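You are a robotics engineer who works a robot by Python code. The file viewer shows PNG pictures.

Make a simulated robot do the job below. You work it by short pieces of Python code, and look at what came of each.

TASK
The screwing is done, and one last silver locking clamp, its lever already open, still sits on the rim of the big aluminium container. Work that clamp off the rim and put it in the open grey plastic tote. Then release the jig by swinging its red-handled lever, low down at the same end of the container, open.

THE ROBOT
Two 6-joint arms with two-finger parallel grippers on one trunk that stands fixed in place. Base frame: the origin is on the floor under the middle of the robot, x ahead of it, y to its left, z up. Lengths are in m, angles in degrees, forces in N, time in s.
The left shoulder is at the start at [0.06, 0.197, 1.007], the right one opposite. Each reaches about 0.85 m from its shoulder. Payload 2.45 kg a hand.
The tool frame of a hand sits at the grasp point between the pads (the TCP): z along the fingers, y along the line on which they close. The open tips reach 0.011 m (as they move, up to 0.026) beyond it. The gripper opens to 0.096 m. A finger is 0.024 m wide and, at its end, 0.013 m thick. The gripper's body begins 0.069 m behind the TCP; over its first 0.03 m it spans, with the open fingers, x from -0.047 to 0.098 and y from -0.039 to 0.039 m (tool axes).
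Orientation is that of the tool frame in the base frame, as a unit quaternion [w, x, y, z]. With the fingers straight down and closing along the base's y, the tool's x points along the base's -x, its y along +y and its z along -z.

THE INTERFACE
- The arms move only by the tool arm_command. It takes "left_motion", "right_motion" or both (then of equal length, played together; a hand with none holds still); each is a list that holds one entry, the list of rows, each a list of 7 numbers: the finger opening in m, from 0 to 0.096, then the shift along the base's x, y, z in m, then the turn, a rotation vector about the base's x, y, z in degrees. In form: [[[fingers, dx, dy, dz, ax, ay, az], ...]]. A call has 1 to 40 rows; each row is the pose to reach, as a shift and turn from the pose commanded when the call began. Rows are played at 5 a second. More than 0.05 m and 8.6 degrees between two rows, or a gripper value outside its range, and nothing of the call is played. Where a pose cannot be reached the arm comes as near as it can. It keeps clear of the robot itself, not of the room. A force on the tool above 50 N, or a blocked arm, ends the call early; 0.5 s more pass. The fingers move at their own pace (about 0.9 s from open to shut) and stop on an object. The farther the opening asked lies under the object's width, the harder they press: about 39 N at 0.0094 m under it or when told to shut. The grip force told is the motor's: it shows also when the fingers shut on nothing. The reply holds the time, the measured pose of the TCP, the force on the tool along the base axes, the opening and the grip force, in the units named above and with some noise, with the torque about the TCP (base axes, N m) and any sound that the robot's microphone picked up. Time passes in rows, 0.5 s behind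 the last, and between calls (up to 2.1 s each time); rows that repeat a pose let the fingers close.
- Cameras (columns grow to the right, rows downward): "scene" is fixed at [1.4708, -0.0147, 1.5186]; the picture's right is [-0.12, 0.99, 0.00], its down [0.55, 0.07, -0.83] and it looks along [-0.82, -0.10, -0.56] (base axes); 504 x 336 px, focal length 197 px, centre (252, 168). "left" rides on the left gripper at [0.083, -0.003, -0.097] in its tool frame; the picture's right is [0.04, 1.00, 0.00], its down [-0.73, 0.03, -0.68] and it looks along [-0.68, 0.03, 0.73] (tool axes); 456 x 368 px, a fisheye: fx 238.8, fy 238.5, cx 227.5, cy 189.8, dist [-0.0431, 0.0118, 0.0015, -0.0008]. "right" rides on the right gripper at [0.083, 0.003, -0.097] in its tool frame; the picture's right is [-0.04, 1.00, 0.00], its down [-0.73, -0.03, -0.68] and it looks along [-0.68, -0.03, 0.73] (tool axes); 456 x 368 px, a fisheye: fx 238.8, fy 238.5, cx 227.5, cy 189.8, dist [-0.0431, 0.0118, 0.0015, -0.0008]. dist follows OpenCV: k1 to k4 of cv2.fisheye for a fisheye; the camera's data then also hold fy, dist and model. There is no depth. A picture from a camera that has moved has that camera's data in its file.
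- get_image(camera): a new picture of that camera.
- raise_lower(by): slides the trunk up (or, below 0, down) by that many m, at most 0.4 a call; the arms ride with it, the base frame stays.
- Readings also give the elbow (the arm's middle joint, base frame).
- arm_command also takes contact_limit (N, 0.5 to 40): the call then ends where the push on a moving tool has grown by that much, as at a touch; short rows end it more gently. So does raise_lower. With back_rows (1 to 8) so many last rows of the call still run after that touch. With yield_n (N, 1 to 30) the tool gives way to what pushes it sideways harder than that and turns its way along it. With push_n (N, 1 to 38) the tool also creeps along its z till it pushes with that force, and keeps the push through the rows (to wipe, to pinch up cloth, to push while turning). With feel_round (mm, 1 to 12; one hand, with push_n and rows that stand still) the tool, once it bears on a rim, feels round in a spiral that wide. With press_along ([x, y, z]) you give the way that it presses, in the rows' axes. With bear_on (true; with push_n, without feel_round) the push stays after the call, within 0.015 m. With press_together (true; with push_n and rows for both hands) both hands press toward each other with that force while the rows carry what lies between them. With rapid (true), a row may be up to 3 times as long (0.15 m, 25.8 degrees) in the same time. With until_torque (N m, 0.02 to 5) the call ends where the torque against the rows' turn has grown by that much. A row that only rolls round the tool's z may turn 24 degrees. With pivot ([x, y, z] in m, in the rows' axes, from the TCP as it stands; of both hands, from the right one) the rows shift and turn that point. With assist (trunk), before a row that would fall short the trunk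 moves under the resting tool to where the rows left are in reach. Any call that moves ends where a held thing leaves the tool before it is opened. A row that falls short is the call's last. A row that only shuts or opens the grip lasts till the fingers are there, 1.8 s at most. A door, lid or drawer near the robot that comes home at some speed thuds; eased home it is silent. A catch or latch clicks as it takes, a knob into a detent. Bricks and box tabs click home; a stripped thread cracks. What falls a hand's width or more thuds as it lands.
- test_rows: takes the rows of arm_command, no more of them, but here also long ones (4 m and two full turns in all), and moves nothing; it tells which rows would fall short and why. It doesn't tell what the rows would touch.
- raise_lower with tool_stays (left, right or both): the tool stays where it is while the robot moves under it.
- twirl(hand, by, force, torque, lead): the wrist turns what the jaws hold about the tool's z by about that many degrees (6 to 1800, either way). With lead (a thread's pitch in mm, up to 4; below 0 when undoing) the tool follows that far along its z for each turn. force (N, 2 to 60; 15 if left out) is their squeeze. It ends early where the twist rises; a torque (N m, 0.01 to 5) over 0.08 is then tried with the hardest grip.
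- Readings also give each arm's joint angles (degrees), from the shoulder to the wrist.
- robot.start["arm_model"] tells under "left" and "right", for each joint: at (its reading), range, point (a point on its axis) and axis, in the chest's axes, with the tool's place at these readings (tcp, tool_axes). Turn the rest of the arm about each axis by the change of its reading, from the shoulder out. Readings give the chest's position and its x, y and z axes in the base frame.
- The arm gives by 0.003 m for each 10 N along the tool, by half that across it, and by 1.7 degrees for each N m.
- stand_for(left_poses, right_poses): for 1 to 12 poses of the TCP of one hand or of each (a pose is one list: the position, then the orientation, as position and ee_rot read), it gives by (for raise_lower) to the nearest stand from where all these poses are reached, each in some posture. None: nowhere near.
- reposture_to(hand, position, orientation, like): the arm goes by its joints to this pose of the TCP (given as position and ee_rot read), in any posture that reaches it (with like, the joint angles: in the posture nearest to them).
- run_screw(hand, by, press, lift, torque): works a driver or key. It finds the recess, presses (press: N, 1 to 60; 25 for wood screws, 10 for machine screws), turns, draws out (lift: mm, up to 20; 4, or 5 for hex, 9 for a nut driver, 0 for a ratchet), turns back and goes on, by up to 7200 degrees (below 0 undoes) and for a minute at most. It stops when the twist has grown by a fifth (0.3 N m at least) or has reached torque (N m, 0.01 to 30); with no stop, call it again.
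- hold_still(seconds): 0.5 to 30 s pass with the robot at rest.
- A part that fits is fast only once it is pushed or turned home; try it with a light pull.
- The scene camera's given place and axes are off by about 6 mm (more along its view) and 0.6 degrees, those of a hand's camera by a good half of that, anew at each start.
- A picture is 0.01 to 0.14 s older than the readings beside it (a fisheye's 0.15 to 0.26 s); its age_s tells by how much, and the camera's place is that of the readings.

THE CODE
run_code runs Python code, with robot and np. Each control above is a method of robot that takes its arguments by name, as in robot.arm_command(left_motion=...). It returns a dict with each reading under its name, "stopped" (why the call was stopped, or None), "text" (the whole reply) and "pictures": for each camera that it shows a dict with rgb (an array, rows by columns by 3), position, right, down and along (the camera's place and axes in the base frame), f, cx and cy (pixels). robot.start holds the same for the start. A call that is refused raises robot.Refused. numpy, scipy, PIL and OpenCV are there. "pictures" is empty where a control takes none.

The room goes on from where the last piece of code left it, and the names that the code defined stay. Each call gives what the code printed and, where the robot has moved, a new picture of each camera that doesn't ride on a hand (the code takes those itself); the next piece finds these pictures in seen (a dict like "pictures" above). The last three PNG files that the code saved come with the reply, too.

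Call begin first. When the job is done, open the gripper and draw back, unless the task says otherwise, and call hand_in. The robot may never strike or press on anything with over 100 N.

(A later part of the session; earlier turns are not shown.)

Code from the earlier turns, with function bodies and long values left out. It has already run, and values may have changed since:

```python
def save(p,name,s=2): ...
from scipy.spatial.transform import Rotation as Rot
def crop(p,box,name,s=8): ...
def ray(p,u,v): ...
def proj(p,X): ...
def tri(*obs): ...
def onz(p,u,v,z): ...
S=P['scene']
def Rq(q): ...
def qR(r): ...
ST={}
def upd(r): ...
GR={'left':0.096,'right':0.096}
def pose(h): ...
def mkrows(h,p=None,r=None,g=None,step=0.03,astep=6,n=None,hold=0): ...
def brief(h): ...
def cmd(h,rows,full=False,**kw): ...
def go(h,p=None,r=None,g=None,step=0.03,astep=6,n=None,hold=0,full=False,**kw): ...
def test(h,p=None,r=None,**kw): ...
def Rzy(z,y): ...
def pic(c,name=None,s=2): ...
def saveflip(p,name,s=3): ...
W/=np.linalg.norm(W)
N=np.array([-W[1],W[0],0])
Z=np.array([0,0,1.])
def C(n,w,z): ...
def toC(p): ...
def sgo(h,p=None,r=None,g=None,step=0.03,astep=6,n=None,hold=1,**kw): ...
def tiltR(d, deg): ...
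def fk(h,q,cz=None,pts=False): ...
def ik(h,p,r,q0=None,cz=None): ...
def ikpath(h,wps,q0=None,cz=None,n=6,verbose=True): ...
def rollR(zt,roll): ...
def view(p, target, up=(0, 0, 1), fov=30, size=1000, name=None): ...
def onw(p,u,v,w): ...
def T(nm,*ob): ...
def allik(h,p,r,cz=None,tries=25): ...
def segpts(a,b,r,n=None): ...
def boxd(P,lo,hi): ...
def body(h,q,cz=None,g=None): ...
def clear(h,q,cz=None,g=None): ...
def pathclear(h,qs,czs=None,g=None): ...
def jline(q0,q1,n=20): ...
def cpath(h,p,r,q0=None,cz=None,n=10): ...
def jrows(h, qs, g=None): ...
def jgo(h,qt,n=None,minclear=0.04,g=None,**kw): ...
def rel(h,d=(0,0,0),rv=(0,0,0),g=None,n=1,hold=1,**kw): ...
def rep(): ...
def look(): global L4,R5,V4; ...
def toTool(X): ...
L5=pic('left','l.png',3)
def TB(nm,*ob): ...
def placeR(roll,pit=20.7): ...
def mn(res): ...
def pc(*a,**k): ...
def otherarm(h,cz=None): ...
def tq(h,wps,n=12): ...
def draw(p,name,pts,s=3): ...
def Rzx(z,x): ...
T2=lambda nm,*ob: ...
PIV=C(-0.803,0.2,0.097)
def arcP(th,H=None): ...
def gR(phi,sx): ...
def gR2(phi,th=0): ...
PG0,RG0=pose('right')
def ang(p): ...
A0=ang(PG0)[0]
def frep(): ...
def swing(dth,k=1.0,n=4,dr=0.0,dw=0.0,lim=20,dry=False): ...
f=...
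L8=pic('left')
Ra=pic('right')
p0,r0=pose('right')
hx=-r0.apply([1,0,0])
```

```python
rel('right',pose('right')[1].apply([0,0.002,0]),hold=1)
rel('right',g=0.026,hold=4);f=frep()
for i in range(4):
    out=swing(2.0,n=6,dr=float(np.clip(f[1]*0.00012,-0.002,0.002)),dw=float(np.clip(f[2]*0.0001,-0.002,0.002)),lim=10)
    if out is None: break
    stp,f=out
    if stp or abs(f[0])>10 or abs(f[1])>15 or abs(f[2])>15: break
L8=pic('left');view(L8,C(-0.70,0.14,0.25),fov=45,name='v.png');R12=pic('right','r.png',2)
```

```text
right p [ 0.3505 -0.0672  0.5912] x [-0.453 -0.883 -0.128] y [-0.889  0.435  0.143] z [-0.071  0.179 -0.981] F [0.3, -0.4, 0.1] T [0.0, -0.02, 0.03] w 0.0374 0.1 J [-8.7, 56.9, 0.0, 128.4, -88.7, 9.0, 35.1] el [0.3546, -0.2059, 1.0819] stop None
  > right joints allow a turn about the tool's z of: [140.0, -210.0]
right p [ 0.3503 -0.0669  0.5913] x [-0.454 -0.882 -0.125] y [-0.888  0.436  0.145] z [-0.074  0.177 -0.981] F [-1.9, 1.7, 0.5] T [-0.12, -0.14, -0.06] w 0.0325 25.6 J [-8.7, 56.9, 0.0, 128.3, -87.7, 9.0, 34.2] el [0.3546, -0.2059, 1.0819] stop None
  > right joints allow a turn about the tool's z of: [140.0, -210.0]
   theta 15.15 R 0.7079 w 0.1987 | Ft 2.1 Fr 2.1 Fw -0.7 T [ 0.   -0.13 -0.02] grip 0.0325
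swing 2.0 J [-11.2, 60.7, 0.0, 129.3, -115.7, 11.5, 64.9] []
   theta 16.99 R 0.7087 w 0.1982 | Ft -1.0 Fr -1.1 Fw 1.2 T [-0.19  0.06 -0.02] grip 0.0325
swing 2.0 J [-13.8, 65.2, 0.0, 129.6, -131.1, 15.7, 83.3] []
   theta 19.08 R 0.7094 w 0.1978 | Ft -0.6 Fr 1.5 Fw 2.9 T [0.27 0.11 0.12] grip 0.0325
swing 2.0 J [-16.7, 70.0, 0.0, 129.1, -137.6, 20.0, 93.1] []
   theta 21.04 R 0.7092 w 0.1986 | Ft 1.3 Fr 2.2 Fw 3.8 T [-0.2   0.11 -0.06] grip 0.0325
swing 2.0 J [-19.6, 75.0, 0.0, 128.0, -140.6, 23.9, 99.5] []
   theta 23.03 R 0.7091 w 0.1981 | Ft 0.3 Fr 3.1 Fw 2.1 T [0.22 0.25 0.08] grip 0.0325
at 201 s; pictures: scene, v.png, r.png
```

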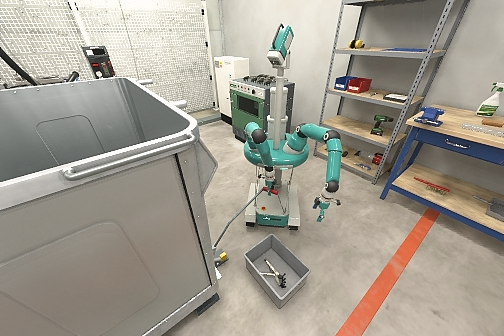

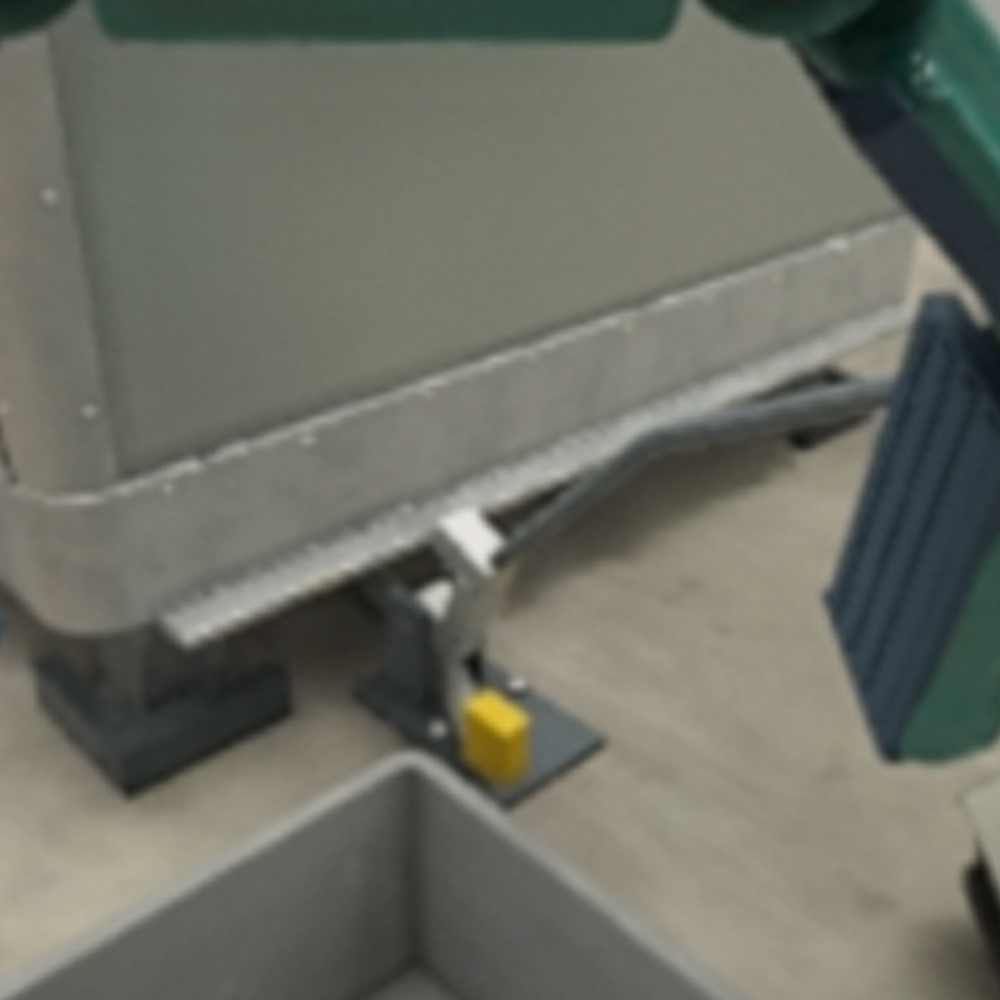

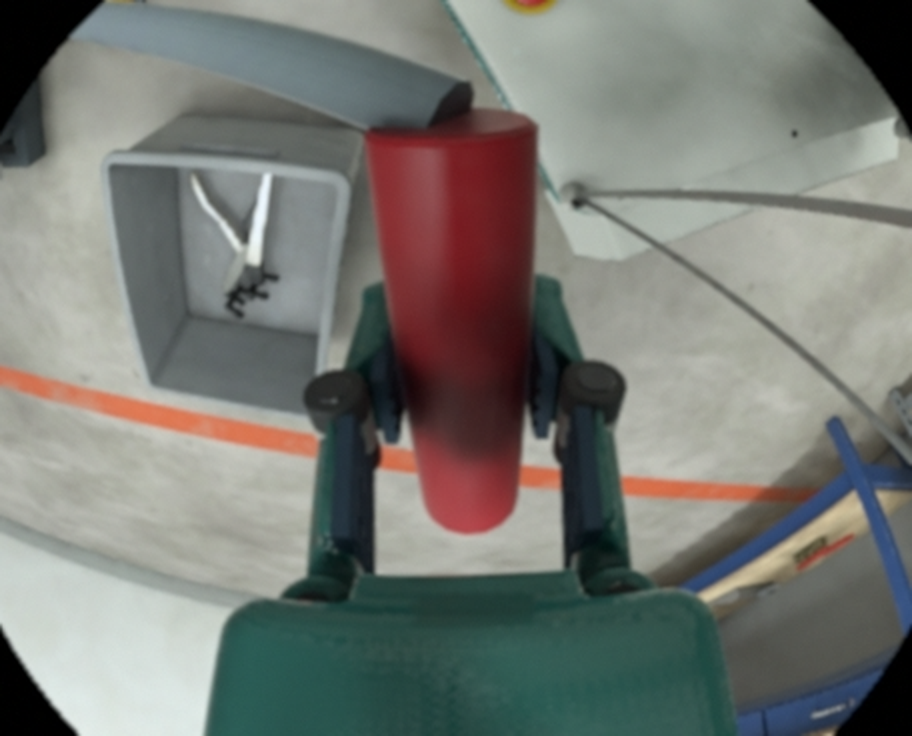

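```python
for i in range(3):
    out=swing(2.0,n=6,dr=float(np.clip(f[1]*0.00012,-0.002,0.002)),dw=float(np.clip(f[2]*0.0001,-0.002,0.002)),lim=9)
    if out is None: break
    stp,f=out
    if stp or abs(f[0])>9 or abs(f[1])>15 or abs(f[2])>15: break
brief('right')
L8=pic('left','l.png',3);view(L8,C(-0.70,0.14,0.25),fov=45,name='v.png');R12=pic('right','r.png',2)
```

```text
swing 2.0 J [-22.6, 79.8, 0.0, 126.3, -141.8, 27.4, 104.1] []
   theta 24.97 R 0.7092 w 0.1982 | Ft 1.0 Fr 4.1 Fw 0.4 T [-0.23  0.11 -0.06] grip 0.0325
swing 2.0 J [-25.8, 84.8, 0.0, 123.9, -141.4, 30.1, 107.5] []
   theta 27.04 R 0.7103 w 0.2000 | Ft -0.7 Fr -0.6 Fw 0.1 T [0.28 0.   0.08] grip 0.0325
NOT MOVED right hand would fall short: row 2, 3, 4, 5, 6, 7 (row 2: the arm would meet the robot's body; short by 0.006 m and 0.0 degrees; the last pose is in reach with the trunk moved by 0.15 m; with assist the robot looks for a place from which the rows are in reach)
right p [ 0.2851 -0.0007  0.4775] x [-0.442 -0.895 -0.061] y [-0.894  0.445 -0.05 ] z [ 0.071  0.033 -0.997] F [0.7, -0.6, 0.3] T [-0.2, 0.2, 0.08] w 0.0325 25.1 J [-25.8, 84.8, 0.0, 123.8, -141.4, 30.1, 107.5] el [0.3649, -0.0558, 0.9673] stop None
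at 205 s; pictures: scene, l.png, v.png, r.png
```

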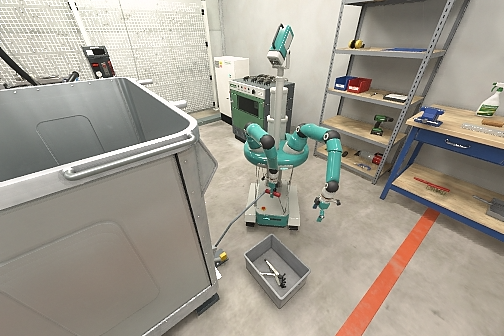

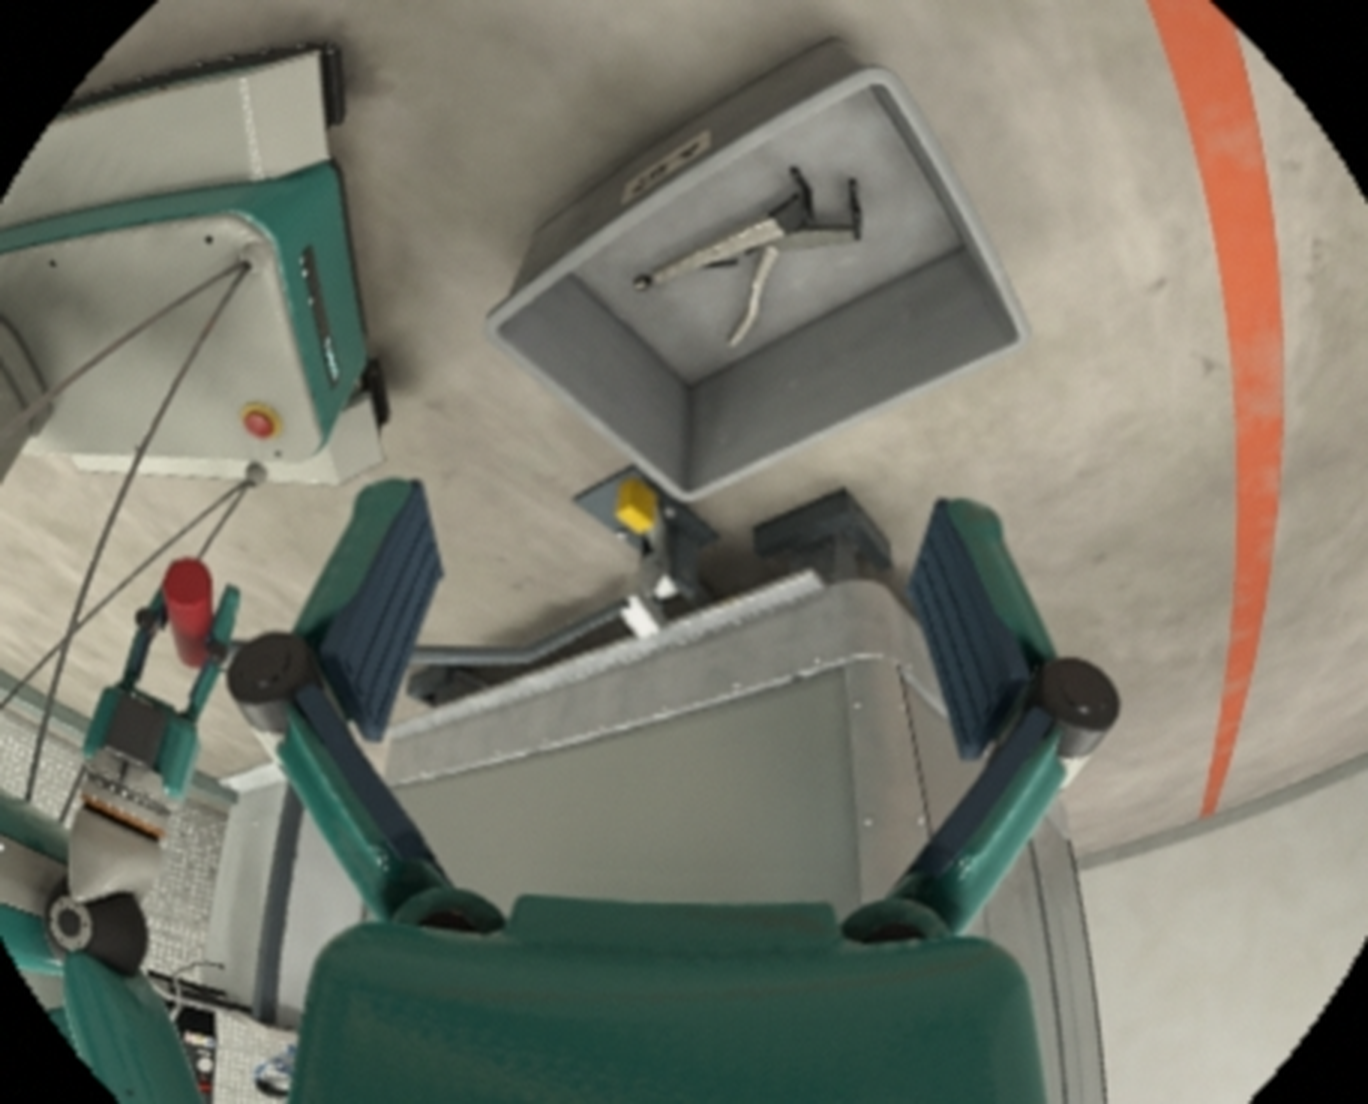

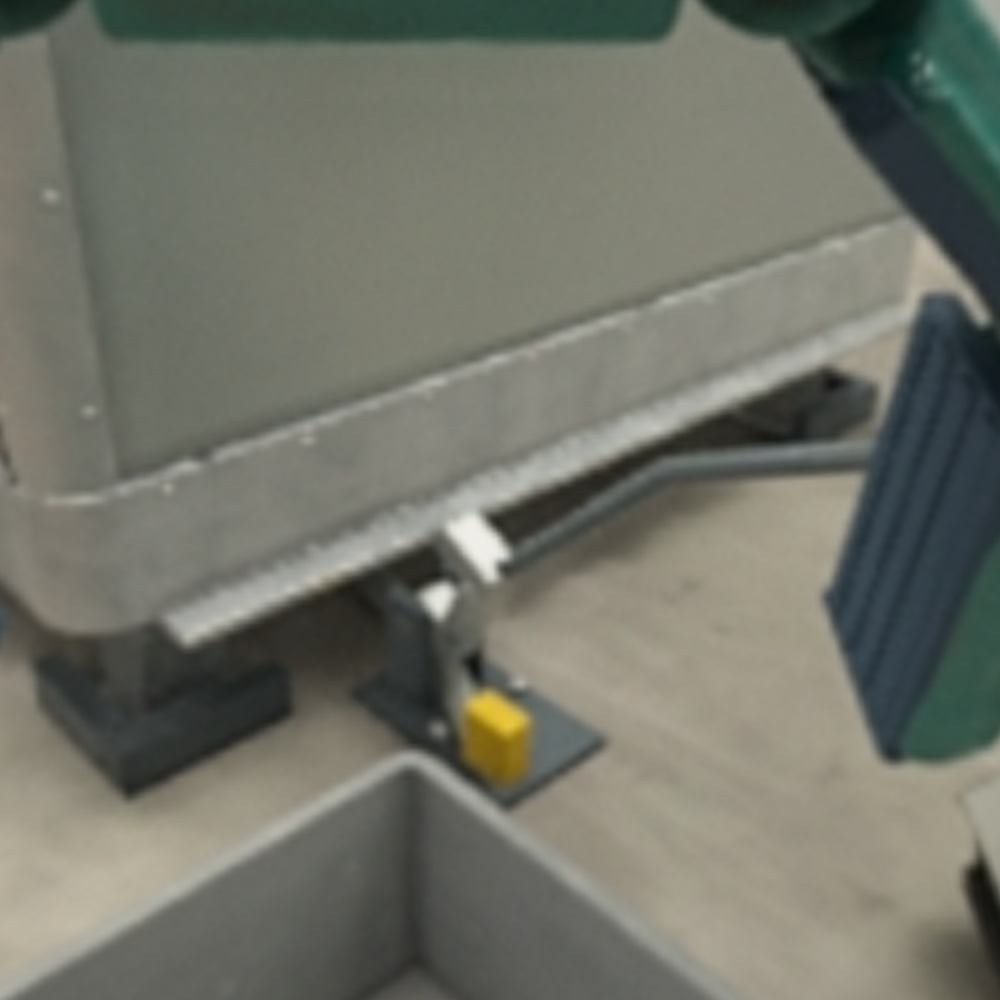

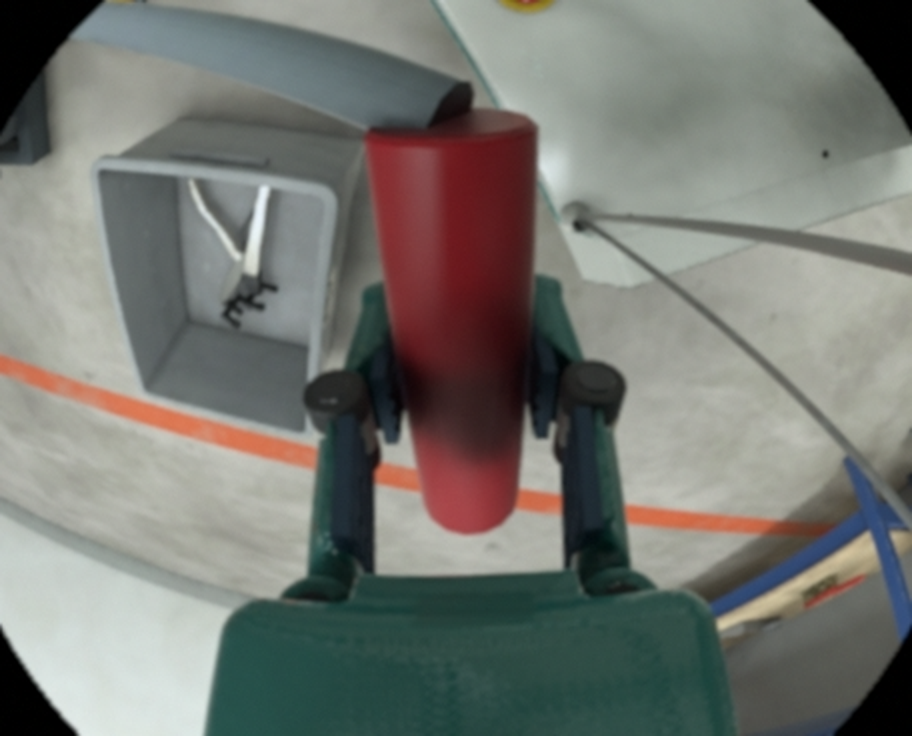

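```python
p0,r0=pose('right');hx=-r0.apply([1,0,0])
T2('cable L foot',(L8,82.5,88),(R12,288,110));T2('cable R foot',(L8,85,158),(L5,107,131.5),(S,255.5,205))
for tl in(15,25,35):
  for sl in (0.035,):
    rows=[];pn=p0+hx*sl;rn=Rot.from_rotvec(hx*np.radians(tl))*r0
    wp=[(p0+hx*sl*t,Rot.from_rotvec(hx*np.radians(tl*t))*r0) for t in (0.25,0.5,0.75,1)]
    wp+=[(arcP(t,pn),Rot.from_rotvec(-W*np.radians(t))*rn) for t in np.arange(2,19,2)]
    for p,r in wp: rows.append([0.03]+list(map(float,p-p0))+list(map(float,(r*r0.inv()).as_rotvec(degrees=True))))
    print(tl,sl,robot.test_rows(right_motion=[rows])['text'][:300])
    q=np.array(ST['right_joint angles'])
    for i,(p,r) in enumerate(wp):
        q,e=ik('right',p,r,q)
        if i%3==0: print('    ',i+1,q.round(0),round(e,3),'wr',fk('right',q,None,True)[2][5].round(2),'cam',(p+r.apply([0.083,0,-0.097])).round(3),'tcp',p.round(3))
```

```text
cable L foot [0.2513 0.1041 0.2288] [0.0033, 0.0033]
cable R foot [ 0.1914 -0.1348  0.2494] [0.0073, 0.0016, 0.0058]
15 0.035 right hand would fall short: row 6, 7, 8, 9, 10, 11, 12, 13 (row 6: the arm would meet the robot's body; short by 0.01 m and 1.0 degrees; no clear posture reaches the last pose from here; with assist the robot looks for a place from which the rows are in reach)
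     1 [ -24.   84.    0.  121. -140.   24.  103.] 0.0 wr [ 0.29 -0.01  0.7 ] cam [ 0.251 -0.073  0.57 ] tcp [0.289 0.007 0.478]
     4 [ -21.   83.    0.  112. -107.    8.   67.] 0.0 wr [ 0.34 -0.    0.7 ] cam [ 0.28  -0.058  0.569] tcp [0.301 0.031 0.48 ]
     7 [ -28.   96.    0.  104. -124.   14.   91.] 0.0 wr [0.29 0.04 0.63] cam [ 0.247 -0.025  0.508] tcp [0.274 0.056 0.414]
     10 [ -35.  110.    0.   90. -115.   17.   88.] 0.0 wr [0.26 0.08 0.57] cam [0.219 0.002 0.442] tcp [0.253 0.077 0.344]
     13 [ -37.  118.    0.   80. -108.   19.   84.] 0.036 wr [0.24 0.09 0.53] cam [0.196 0.025 0.372] tcp [0.238 0.093 0.272]
25 0.035 right hand would fall short: row 4, 8, 9, 10, 11, 12, 13 (row 4: the arm can't take that pose from this posture; short by 0.007 m and 6.0 degrees; no clear posture reaches the last pose from here; with assist the robot looks for a place from which the rows are in reach)
     1 [ -23.   84.    0.  120. -139.   21.  101.] 0.0 wr [ 0.29 -0.01  0.7 ] cam [ 0.255 -0.075  0.57 ] tcp [0.289 0.007 0.478]
     4 [-16.  84.   0. 106.  -8.   9. -37.] 0.0 wr [ 0.37 -0.02  0.68] cam [ 0.294 -0.065  0.564] tcp [0.301 0.031 0.48 ]
     7 [-22.  96.   0. 100. -69.   5.  29.] 0.0 wr [0.33 0.02 0.63] cam [ 0.262 -0.033  0.504] tcp [0.274 0.056 0.414]
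     10 [-27. 109.   0.  87. -91.   9.  57.] 0.0 wr [0.29 0.06 0.56] cam [ 0.234 -0.005  0.44 ] tcp [0.253 0.077 0.344]
     13 [-30. 118.   0.  78. -97.  12.  66.] 0.029 wr [0.26 0.08 0.52] cam [0.211 0.018 0.372] tcp [0.238 0.093 0.272]
35 0.035 right hand would fall short: row 3, 4, 10, 11, 12, 13 (row 3: the arm can't take that pose from this posture; short by 0.004 m and 5.0 degrees; no clear posture reaches the last pose from here; with assist the robot looks for a place from which the rows are in reach)
     1 [ -21.   83.    0.  119. -138.   18.   98.] 0.0 wr [ 0.3  -0.01  0.7 ] cam [ 0.259 -0.077  0.569] tcp [0.289 0.007 0.478]
     4 [-11.  86.   0.  99.  10.  22. -59.] 0.0 wr [ 0.4  -0.03  0.67] cam [ 0.308 -0.071  0.557] tcp [0.301 0.031 0.48 ]
     7 [-16.  97.   0.  93.   2.  14. -47.] 0.0 wr [0.36 0.01 0.61] cam [ 0.276 -0.039  0.498] tcp [0.274 0.056 0.414]
     10 [-21. 109.   0.  82. -18.  10. -22.] 0.0 wr [0.32 0.04 0.55] cam [ 0.248 -0.012  0.435] tcp [0.253 0.077 0.344]
     13 [-24. 118.   0.  74. -52.   9.  15.] 0.027 wr [0.29 0.06 0.51] cam [0.226 0.01  0.369] tcp [0.238 0.093 0.272]
at 205 s; pictures: scene
```

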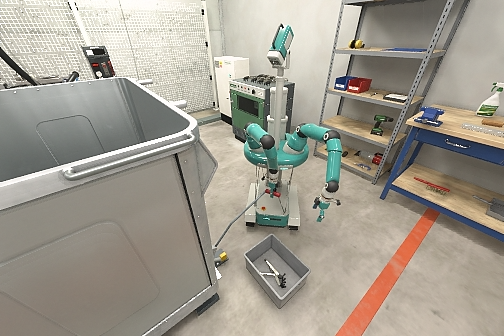

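```python
for tl in(20,30,40):
    rows=[];pn=p0;rn=Rot.from_rotvec(hx*np.radians(tl))*r0
    wp=[(p0,Rot.from_rotvec(hx*np.radians(tl*t))*r0) for t in np.linspace(0,1,21)[1:]]
    wp+=[(arcP(t,pn),Rot.from_rotvec(-W*np.radians(t))*rn) for t in np.arange(1,19,1)]
    for p,r in wp: rows.append([0.03]+list(map(float,p-p0))+list(map(float,(r*r0.inv()).as_rotvec(degrees=True))))
    print(tl,robot.test_rows(right_motion=[rows])['text'][:300])
    q=np.array(ST['right_joint angles'])
    for i,(p,r) in enumerate(wp):
        q,e=ik('right',p,r,q)
        if i%4==3: print('    ',i+1,q.round(0),round(e,3),'wr',fk('right',q,None,True)[2][5].round(2),'cam',(p+r.apply([0.083,0,-0.097])).round(3),'tcp',p.round(3))
```

```text
20 right hand would fall short: row 28, 29, 30, 31, 32, 33, 34, 35, 36, 37, 38 (row 28: the arm would meet the robot's body; short by 0.008 m and 1.0 degrees; no clear posture reaches the last pose from here; with assist the robot looks for a place from which the rows are in reach)
     4 [ -23.   84.    0.  122. -142.   25.  104.] 0.0 wr [ 0.28 -0.01  0.7 ] cam [ 0.248 -0.081  0.569] tcp [ 0.285 -0.001  0.478]
     8 [ -20.   83.    0.  121. -141.   20.  101.] 0.0 wr [ 0.3  -0.02  0.7 ] cam [ 0.254 -0.084  0.569] tcp [ 0.285 -0.001  0.478]
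     12 [ -18.   83.    0.  119. -138.   15.   95.] 0.0 wr [ 0.31 -0.03  0.7 ] cam [ 0.26  -0.087  0.568] tcp [ 0.285 -0.001  0.478]
     16 [ -16.   82.    0.  117. -130.   10.   85.] 0.0 wr [ 0.32 -0.03  0.69] cam [ 0.266 -0.09   0.567] tcp [ 0.285 -0.001  0.478]
     20 [ -13.   82.    0.  115. -107.    6.   59.] 0.0 wr [ 0.34 -0.04  0.69] cam [ 0.272 -0.093  0.565] tcp [ 0.285 -0.001  0.478]
     24 [ -18.   91.    0.  111. -133.   11.   90.] 0.0 wr [ 0.31 -0.01  0.65] cam [ 0.249 -0.071  0.526] tcp [0.267 0.017 0.435]
     28 [ -22.  100.    0.  104. -134.   15.   96.] 0.0 wr [0.28 0.01 0.61] cam [ 0.229 -0.051  0.485] tcp [0.252 0.032 0.39 ]
     32 [ -26.  109.    0.   95. -129.   17.   95.] 0.0 wr [0.26 0.04 0.56] cam [ 0.211 -0.033  0.441] tcp [0.238 0.046 0.344]
     36 [ -30.  118.    0.   84. -119.   19.   88.] 0.001 wr [0.24 0.06 0.52] cam [ 0.195 -0.017  0.397] tcp [0.227 0.057 0.297]
30 right hand would fall short: row 32, 33, 34, 35, 36, 37, 38 (row 32: the arm would meet the robot's body; short by 0.003 m and 0.0 degrees; no clear posture reaches the last pose from here; with assist the robot looks for a place from which the rows are in reach)
     4 [ -22.   84.    0.  122. -141.   23.  103.] 0.0 wr [ 0.29 -0.02  0.7 ] cam [ 0.251 -0.083  0.569] tcp [ 0.285 -0.001  0.478]
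     8 [ -18.   83.    0.  119. -138.   15.   95.] 0.0 wr [ 0.31 -0.03  0.7 ] cam [ 0.26  -0.087  0.568] tcp [ 0.285 -0.001  0.478]
     12 [ -15.   82.    0.  116. -122.    8.   76.] 0.0 wr [ 0.33 -0.04  0.69] cam [ 0.269 -0.091  0.566] tcp [ 0.285 -0.001  0.478]
     16 [-11.  82.   0. 113. -44.   5.  -5.] 0.0 wr [ 0.35 -0.05  0.68] cam [ 0.277 -0.095  0.563] tcp [ 0.285 -0.001  0.478]
     20 [ -9.  83.   0. 109.  -3.  11. -49.] 0.0 wr [ 0.37 -0.06  0.67] cam [ 0.286 -0.099  0.559] tcp [ 0.285 -0.001  0.478]
     24 [-12.  91.   0. 105. -29.   6. -20.] 0.0 wr [ 0.34 -0.03  0.64] cam [ 0.264 -0.078  0.521] tcp [0.267 0.017 0.435]
     28 [-16.  99.   0. 100. -84.   5.  39.] 0.0 wr [ 0.32 -0.    0.6 ] cam [ 0.244 -0.058  0.48 ] tcp [0.252 0.032 0.39 ]
     32 [ -19.  108.    0.   92. -102.    8.   60.] 0.0 wr [0.29 0.02 0.56] cam [ 0.226 -0.04   0.438] tcp [0.238 0.046 0.344]
     36 [-22. 117.   0.  81. -97.  10.  59.] 0.0 wr [0.27 0.04 0.51] cam [ 0.21  -0.024  0.395] tcp [0.227 0.057 0.297]
40 right hand would fall short: row 37, 38 (row 37: joint 2 at its end (1 is at the shoulder); short by 0.013 m and 1.0 degrees; no clear posture reaches the last pose from here; with assist the robot looks for a place from which the rows are in reach)
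     4 [ -20.   83.    0.  121. -141.   20.  101.] 0.0 wr [ 0.3  -0.02  0.7 ] cam [ 0.254 -0.084  0.569] tcp [ 0.285 -0.001  0.478]
     8 [ -16.   82.    0.  117. -130.   10.   85.] 0.0 wr [ 0.32 -0.03  0.69] cam [ 0.266 -0.09   0.567] tcp [ 0.285 -0.001  0.478]
     12 [-11.  82.   0. 113. -44.   5.  -5.] 0.0 wr [ 0.35 -0.05  0.68] cam [ 0.277 -0.095  0.563] tcp [ 0.285 -0.001  0.478]
     16 [ -8.  83.   0. 107.   1.  14. -54.] 0.0 wr [ 0.38 -0.06  0.67] cam [ 0.289 -0.101  0.557] tcp [ 0.285 -0.001  0.478]
     20 [ -5.  85.   0. 101.   8.  25. -63.] 0.0 wr [ 0.4  -0.07  0.65] cam [ 0.299 -0.105  0.55 ] tcp [ 0.285 -0.001  0.478]
     24 [ -7.  93.   0.  98.   6.  18. -58.] 0.0 wr [ 0.37 -0.04  0.62] cam [ 0.277 -0.084  0.512] tcp [0.267 0.017 0.435]
     28 [-10. 100.   0.  93.  -1.  13. -48.] 0.0 wr [ 0.35 -0.02  0.58] cam [ 0.258 -0.064  0.473] tcp [0.252 0.032 0.39 ]
     32 [-13. 108.   0.  86. -14.  11. -33.] 0.0 wr [0.33 0.   0.54] cam [ 0.24  -0.047  0.432] tcp [0.238 0.046 0.344]
     36 [-15. 117.   0.  76. -28.  11. -17.] 0.0 wr [0.3  0.03 0.5 ] cam [ 0.224 -0.031  0.39 ] tcp [0.227 0.057 0.297]
at 205 s; pictures: scene
```

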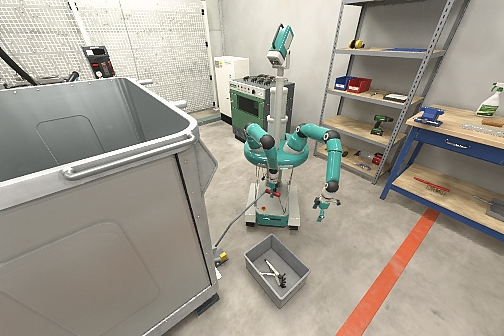

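```python
rel('right',g=0.038,hold=3);frep()
Ra=pic('right','ra.png',2)
upd(robot.hold_still(seconds=2))
Rb=pic('right')
def redc(p):
    a=p['rgb'].astype(int);m=(a[...,0]>1.6*a[...,1])&(a[...,0]>50);m[:45]=False;ys,xs=np.nonzero(m[:,150:320]);return round(xs.mean()+150,1),round(ys.mean(),1),len(xs)
print(redc(R12),redc(Ra),redc(Rb))
```

```text
right p [ 0.2854 -0.0006  0.4778] x [-0.44  -0.896 -0.058] y [-0.895  0.443 -0.05 ] z [ 0.071  0.03  -0.997] F [0.0, -0.5, 0.5] T [0.01, 0.02, -0.01] w 0.0377 0.1 J [-25.8, 84.7, 0.0, 123.8, -141.3, 30.0, 107.3] el [0.3649, -0.0558, 0.9673] stop None
  > right joints allow a turn about the tool's z of: [60.0, -280.0]
   theta 27.01 R 0.7103 w 0.2002 | Ft -0.8 Fr -0.7 Fw 0.6 T [-0.01  0.01 -0.04] grip 0.0377
(np.float64(227.8), np.float64(151.3), 11964) (np.float64(228.7), np.float64(151.2), 12038) (np.float64(228.5), np.float64(150.6), 11794)
at 209 s; pictures: scene, ra.png
```

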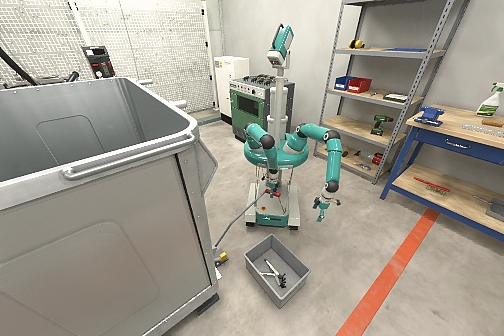

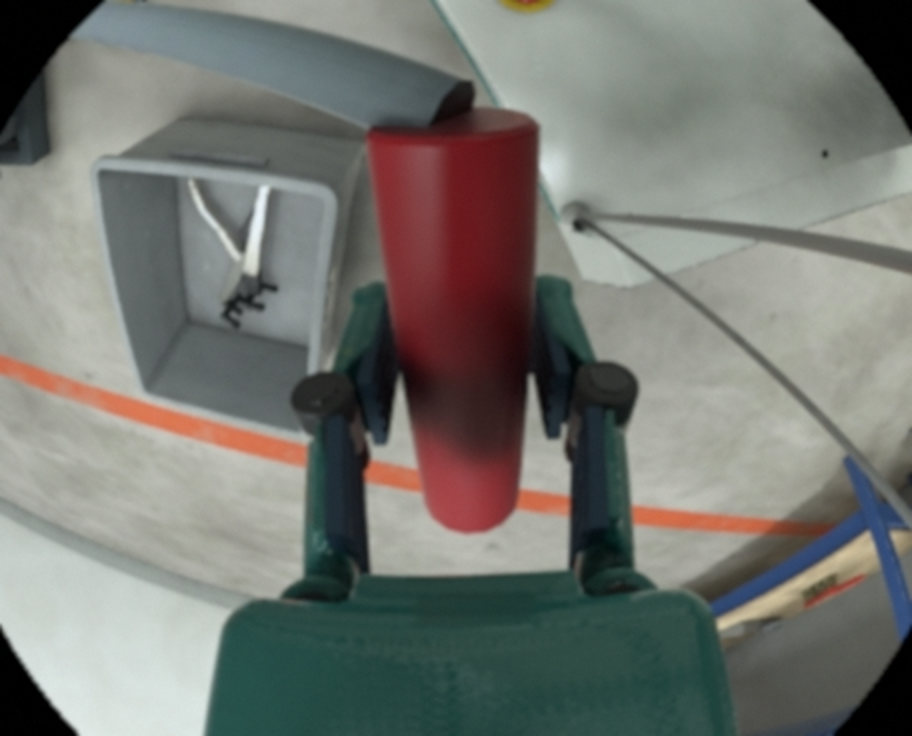

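```python
rel('right',g=0.055,hold=2)
p0,r0=pose('right');hx=-r0.apply([1,0,0])
ts=np.r_[np.linspace(0,17,7)[1:],np.linspace(17,29,15)[1:],np.linspace(29,40,5)[1:]]
rows=[[0.055,0,0,0]+list(map(float,hx*t)) for t in ts];rows.append(rows[-1])
print(robot.test_rows(right_motion=[rows])['text'])
cmd('right',rows,contact_limit=6);frep()
R12=pic('right');p,r=pose('right');draw(R12,'r.png',[p+r.apply([x,0,0]) for x in(-0.06,-0.03,0,0.03,0.06)],2)
L8=pic('left');view(L8,p,fov=45,name='v.png');
```

```text
right p [ 0.2848 -0.0007  0.4781] x [-0.439 -0.897 -0.058] y [-0.896  0.442 -0.05 ] z [ 0.071  0.03  -0.997] F [-0.8, -0.6, 0.6] T [-0.04, -0.02, -0.01] w 0.0545 0.1 J [-25.9, 84.7, 0.0, 123.9, -141.3, 30.0, 107.4] el [0.3634, -0.0608, 0.9691] stop None
  > right joints allow a turn about the tool's z of: [60.0, -280.0]
every row is in reach
right p [ 0.2857 -0.0011  0.4773] x [-0.437 -0.898 -0.054] y [-0.733  0.32   0.6  ] z [-0.521  0.302 -0.798] F [0.7, -0.2, 0.6] T [0.03, -0.03, 0.01] w 0.0545 0.0 J [-4.8, 84.9, 0.0, 101.2, 7.4, 25.2, -62.1] el [0.3952, -0.1672, 0.9289] stop None
  > right joints allow a turn about the tool's z of: [230.0, -110.0]
   theta 27.03 R 0.7097 w 0.1998 | Ft 0.6 Fr 0.4 Fw -0.5 T [ 0.01 -0.04 -0.01] grip 0.0545
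at 216 s; pictures: scene, r.png, v.png
```

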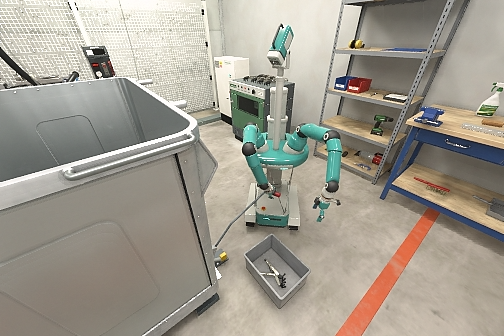

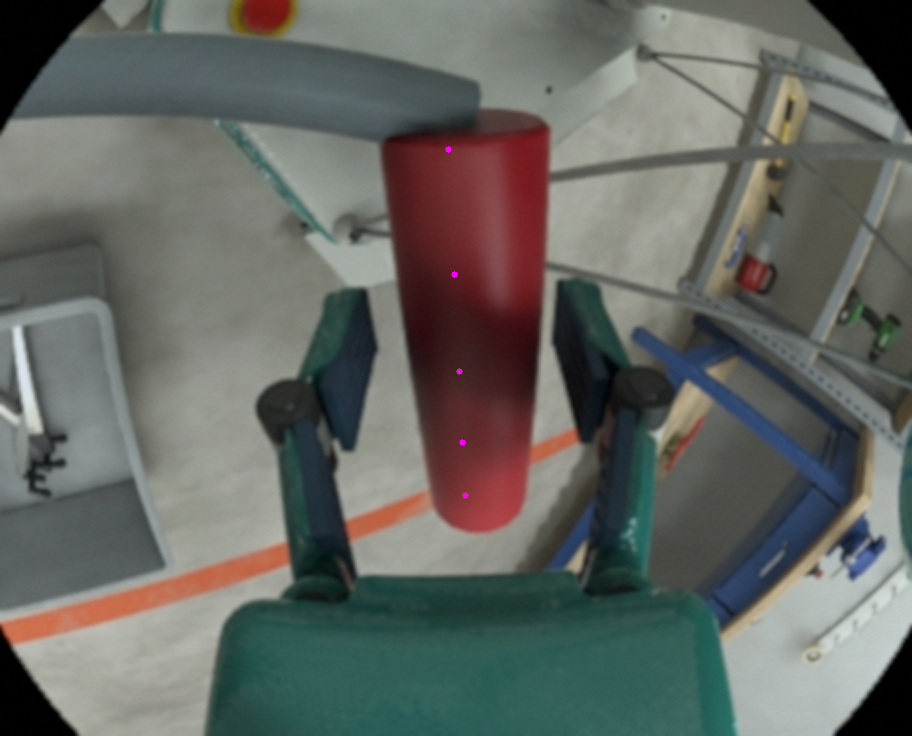

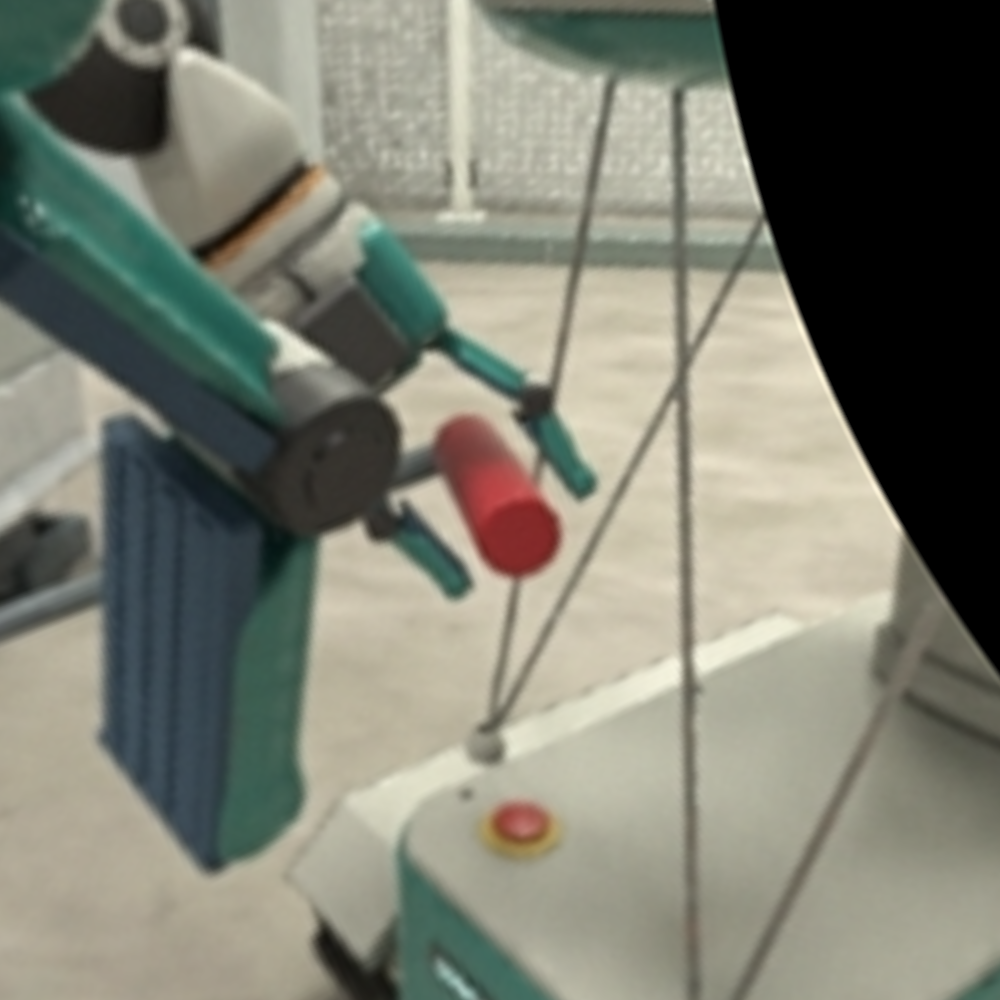

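```python
def line2(p1,a1,b1,p2,a2,b2):
    n1=np.cross(ray(p1,*a1)[1],ray(p1,*b1)[1]);n2=np.cross(ray(p2,*a2)[1],ray(p2,*b2)[1]);n1/=np.linalg.norm(n1);n2/=np.linalg.norm(n2)
    def at(z): return np.linalg.solve(np.array([n1,n2,Z]),[n1@p1['position'],n2@p2['position'],z])
    print('angle',np.degrees(np.arccos(abs(n1@n2))));return at
A=line2(L8,(82.3,88),(9.7,264.7),R12,(176,115),(455,74))
print([A(z).round(3) for z in(0.24,0.3,0.4,0.5,0.68)])
wire=np.array([A(z) for z in np.linspace(0.24,0.68,120)])
rel('right',pose('right')[1].apply([0,0.002,0.001]),g=0.04,hold=3)
rel('right',g=0.026,hold=4);f=frep()
p0,r0=pose('right');hx=-r0.apply([1,0,0])
for t in range(0,15,2):
    p=arcP(t,p0);r=Rot.from_rotvec(-W*np.radians(t))*r0
    fing=np.array([p+r.apply([x,y,z]) for x in(-0.012,0.012) for y,z in((0.016,0.025),(0.03,0.025),(0.033,0),(0.042,-0.012))])
    hd=np.array([p+r.apply([x,0,0]) for x in np.linspace(-0.063,0.063,10)])
    print(27+t,'finger-wire %.3f handle-wire %.3f'%(np.linalg.norm(fing[:,None]-wire[None],axis=2).min(),np.linalg.norm(hd[:,None]-wire[None],axis=2).min()-0.017))
```

```text
angle 73.41985579250812
[array([0.252, 0.1  , 0.24 ]), array([0.234, 0.075, 0.3  ]), array([0.203, 0.032, 0.4  ]), array([ 0.173, -0.01 ,  0.5  ]), array([ 0.117, -0.086,  0.68 ])]
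right p [ 0.2824 -0.0013  0.4769] x [-0.439 -0.897 -0.053] y [-0.732  0.323  0.6  ] z [-0.521  0.303 -0.798] F [0.0, -0.4, -0.1] T [0.03, -0.01, 0.01] w 0.04 0.0 J [-5.0, 85.0, 0.0, 101.6, 7.7, 24.8, -62.2] el [0.394, -0.166, 0.9254] stop None
  > right joints allow a turn about the tool's z of: [230.0, -110.0]
right p [ 0.2821 -0.001   0.477 ] x [-0.439 -0.897 -0.053] y [-0.732  0.323  0.6  ] z [-0.521  0.303 -0.798] F [-1.9, 1.5, 0.1] T [0.04, 0.01, 0.02] w 0.0321 21.5 J [-5.1, 85.0, 0.0, 101.6, 7.7, 24.9, -62.2] el [0.394, -0.166, 0.9254] stop None
  > right joints allow a turn about the tool's z of: [230.0, -110.0]
   theta 27.17 R 0.7117 w 0.1976 | Ft 0.8 Fr 1.5 Fw -1.5 T [ 0.01 -0.03  0.03] grip 0.0321
27 finger-wire 0.059 handle-wire 0.075
29 finger-wire 0.043 handle-wire 0.061
31 finger-wire 0.028 handle-wire 0.048
33 finger-wire 0.014 handle-wire 0.035
35 finger-wire 0.002 handle-wire 0.023
37 finger-wire 0.002 handle-wire 0.011
39 finger-wire 0.009 handle-wire 0.001
41 finger-wire 0.020 handle-wire -0.007
at 219 s; pictures: scene
```

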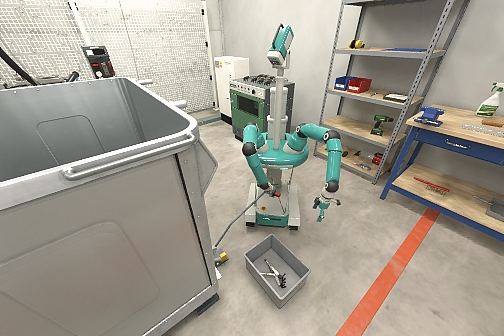

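```python
for i in range(4):
    out=swing(1.4,n=6,dr=float(np.clip(f[1]*0.00012,-0.002,0.002)),dw=float(np.clip(f[2]*0.0001,-0.002,0.002)),lim=7)
    if out is None: break
    stp,f=out
    if stp or abs(f[0])>6 or abs(f[1])>12 or abs(f[2])>12: break
brief('right')
L8=pic('left');view(L8,C(-0.70,0.14,0.25),fov=45,name='v.png');view(L8,pose('right')[0],fov=45,name='v2.png');R12=pic('right','r.png',2)
```

```text
swing 1.4 J [-6.1, 87.4, 0.0, 101.3, 7.4, 21.4, -61.0] []
   theta 28.52 R 0.7123 w 0.1980 | Ft 1.0 Fr 1.5 Fw 5.4 T [-0.04 -0.4   0.03] grip 0.0321
swing 1.4 J [-7.1, 89.9, 0.0, 100.5, 6.7, 18.8, -59.4] []
   theta 29.96 R 0.7118 w 0.1984 | Ft 0.2 Fr -0.5 Fw 1.5 T [-0.14 -0.09 -0.05] grip 0.0321
swing 1.4 J [-8.1, 92.4, 0.0, 99.2, 5.2, 16.7, -56.9] []
   theta 31.40 R 0.7123 w 0.1969 | Ft -0.7 Fr -1.9 Fw -1.5 T [-0.22 -0.14 -0.08] grip 0.0321
swing 1.4 J [-8.9, 94.5, 0.0, 98.0, 3.9, 14.9, -54.9] ["stopped in row 6 (right hand): the force on the tool changed by as much as was asked; the commanded pose now lies on the row's line, as far along as the tool got"]
   theta 32.47 R 0.7130 w 0.1984 | Ft 2.9 Fr 3.3 Fw 3.8 T [-0.2  -0.06  0.02] grip 0.0321
right p [0.2586 0.0233 0.4203] x [-0.436 -0.899 -0.035] y [-0.775  0.355  0.522] z [-0.457  0.255 -0.852] F [-0.4, 5.7, -1.1] T [0.1, -0.19, 0.02] w 0.0321 22.5 J [-8.8, 94.5, 0.0, 98.0, 3.9, 14.9, -54.9] el [0.3852, -0.1285, 0.8794] stop None
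at 228 s; pictures: scene, v.png, v2.png, r.png
```

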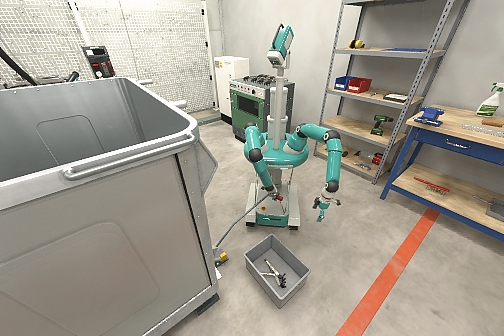

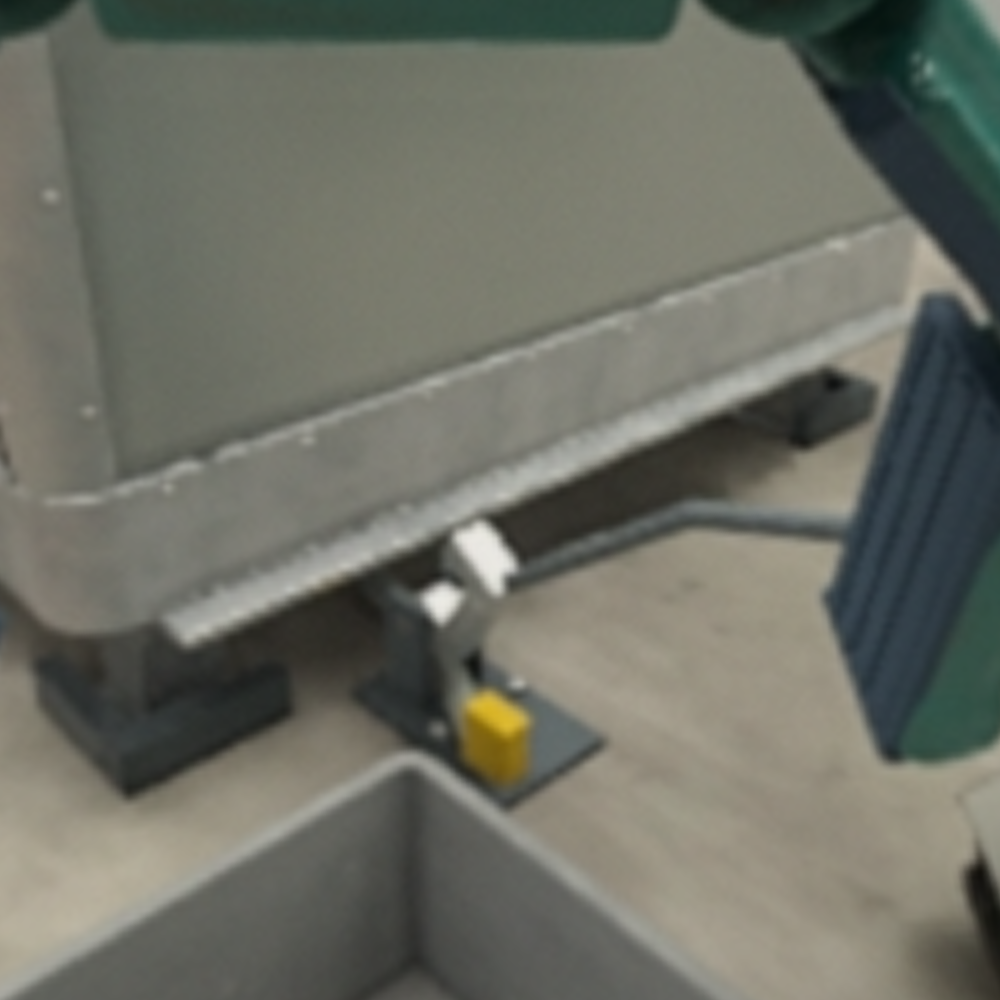

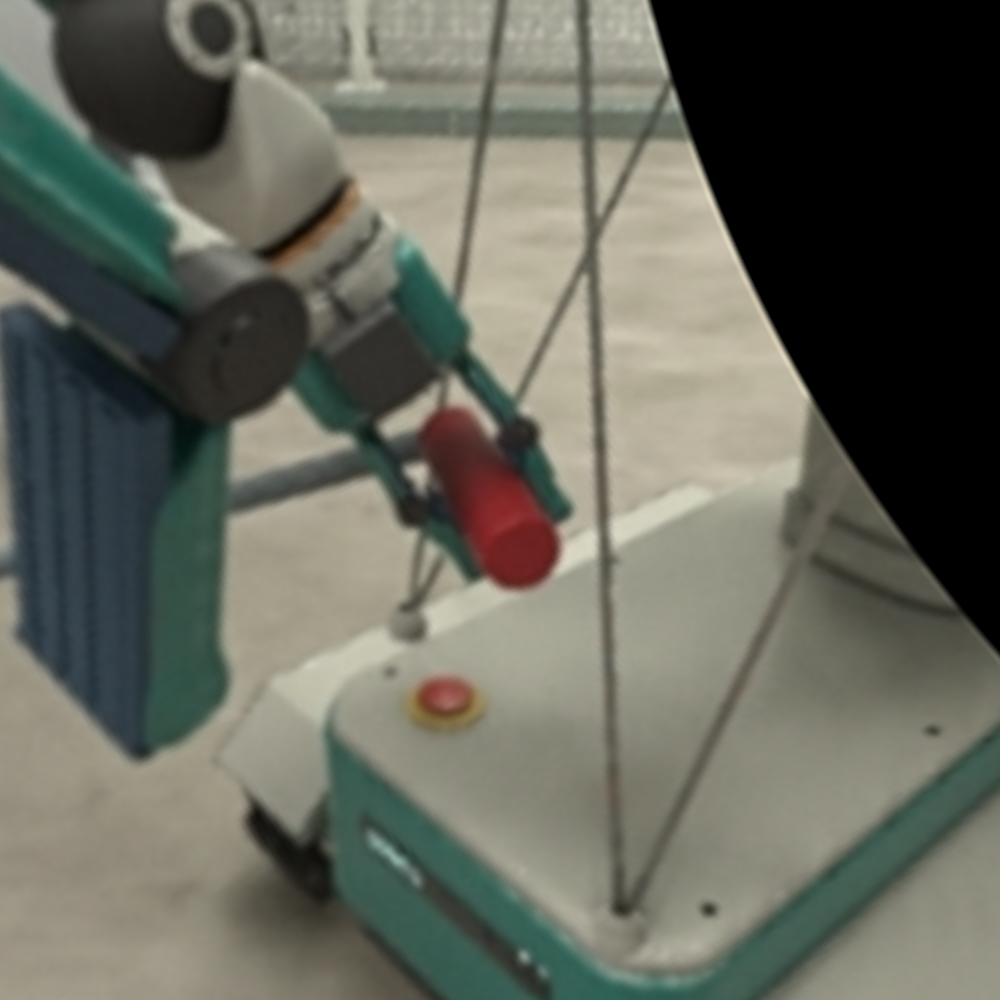

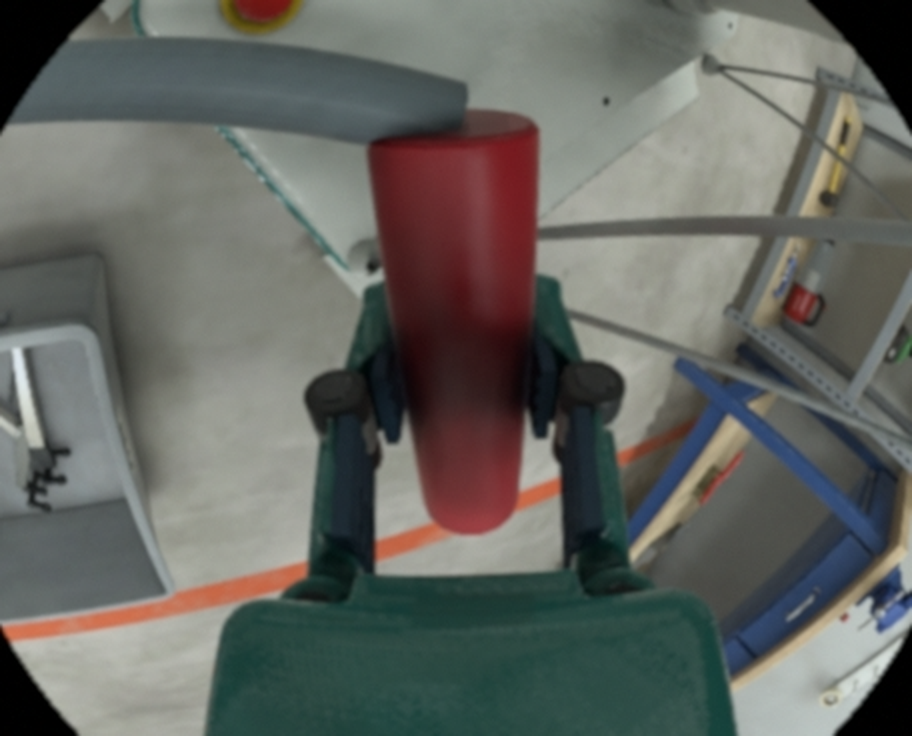

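```python
out=swing(0.8,n=6,dr=0.0004,dw=0.0005,lim=12)
brief('right')
p0,r0=pose('right')
for sl in(-0.03,0,0.02,0.04):
    s=''
    for t in range(0,12,2):
        p=arcP(t,p0-r0.apply([sl,0,0]));r=Rot.from_rotvec(-W*np.radians(t))*r0
        fing=np.array([p+r.apply([x,y,z]) for x in(-0.012,0,0.012) for y,z in((0.016,0.025),(0.03,0.025),(0.033,0),(0.042,-0.012))])
        s+=' %.3f'%np.linalg.norm(fing[:,None]-wire[None],axis=2).min()
    print(sl,s)
```

```text
swing 0.8 J [-9.6, 95.8, 0.0, 97.2, 1.8, 14.1, -52.1] []
   theta 33.12 R 0.7127 w 0.1973 | Ft -0.3 Fr -0.6 Fw 2.1 T [-0.21 -0.07  0.02] grip 0.0321
right p [0.2555 0.0249 0.4129] x [-0.435 -0.9   -0.024] y [-0.779  0.363  0.511] z [-0.451  0.242 -0.859] F [2.0, 1.0, 0.0] T [0.1, -0.2, 0.02] w 0.0321 21.7 J [-9.6, 95.9, 0.0, 97.2, 1.9, 14.1, -52.2] el [0.3855, -0.1195, 0.8727] stop None
-0.03  0.012 0.007 0.003 0.014 0.027 0.040
0  0.014 0.002 0.002 0.009 0.020 0.032
0.02  0.027 0.017 0.006 0.010 0.019 0.028
0.04  0.044 0.033 0.023 0.018 0.020 0.028
at 230 s; pictures: scene
```

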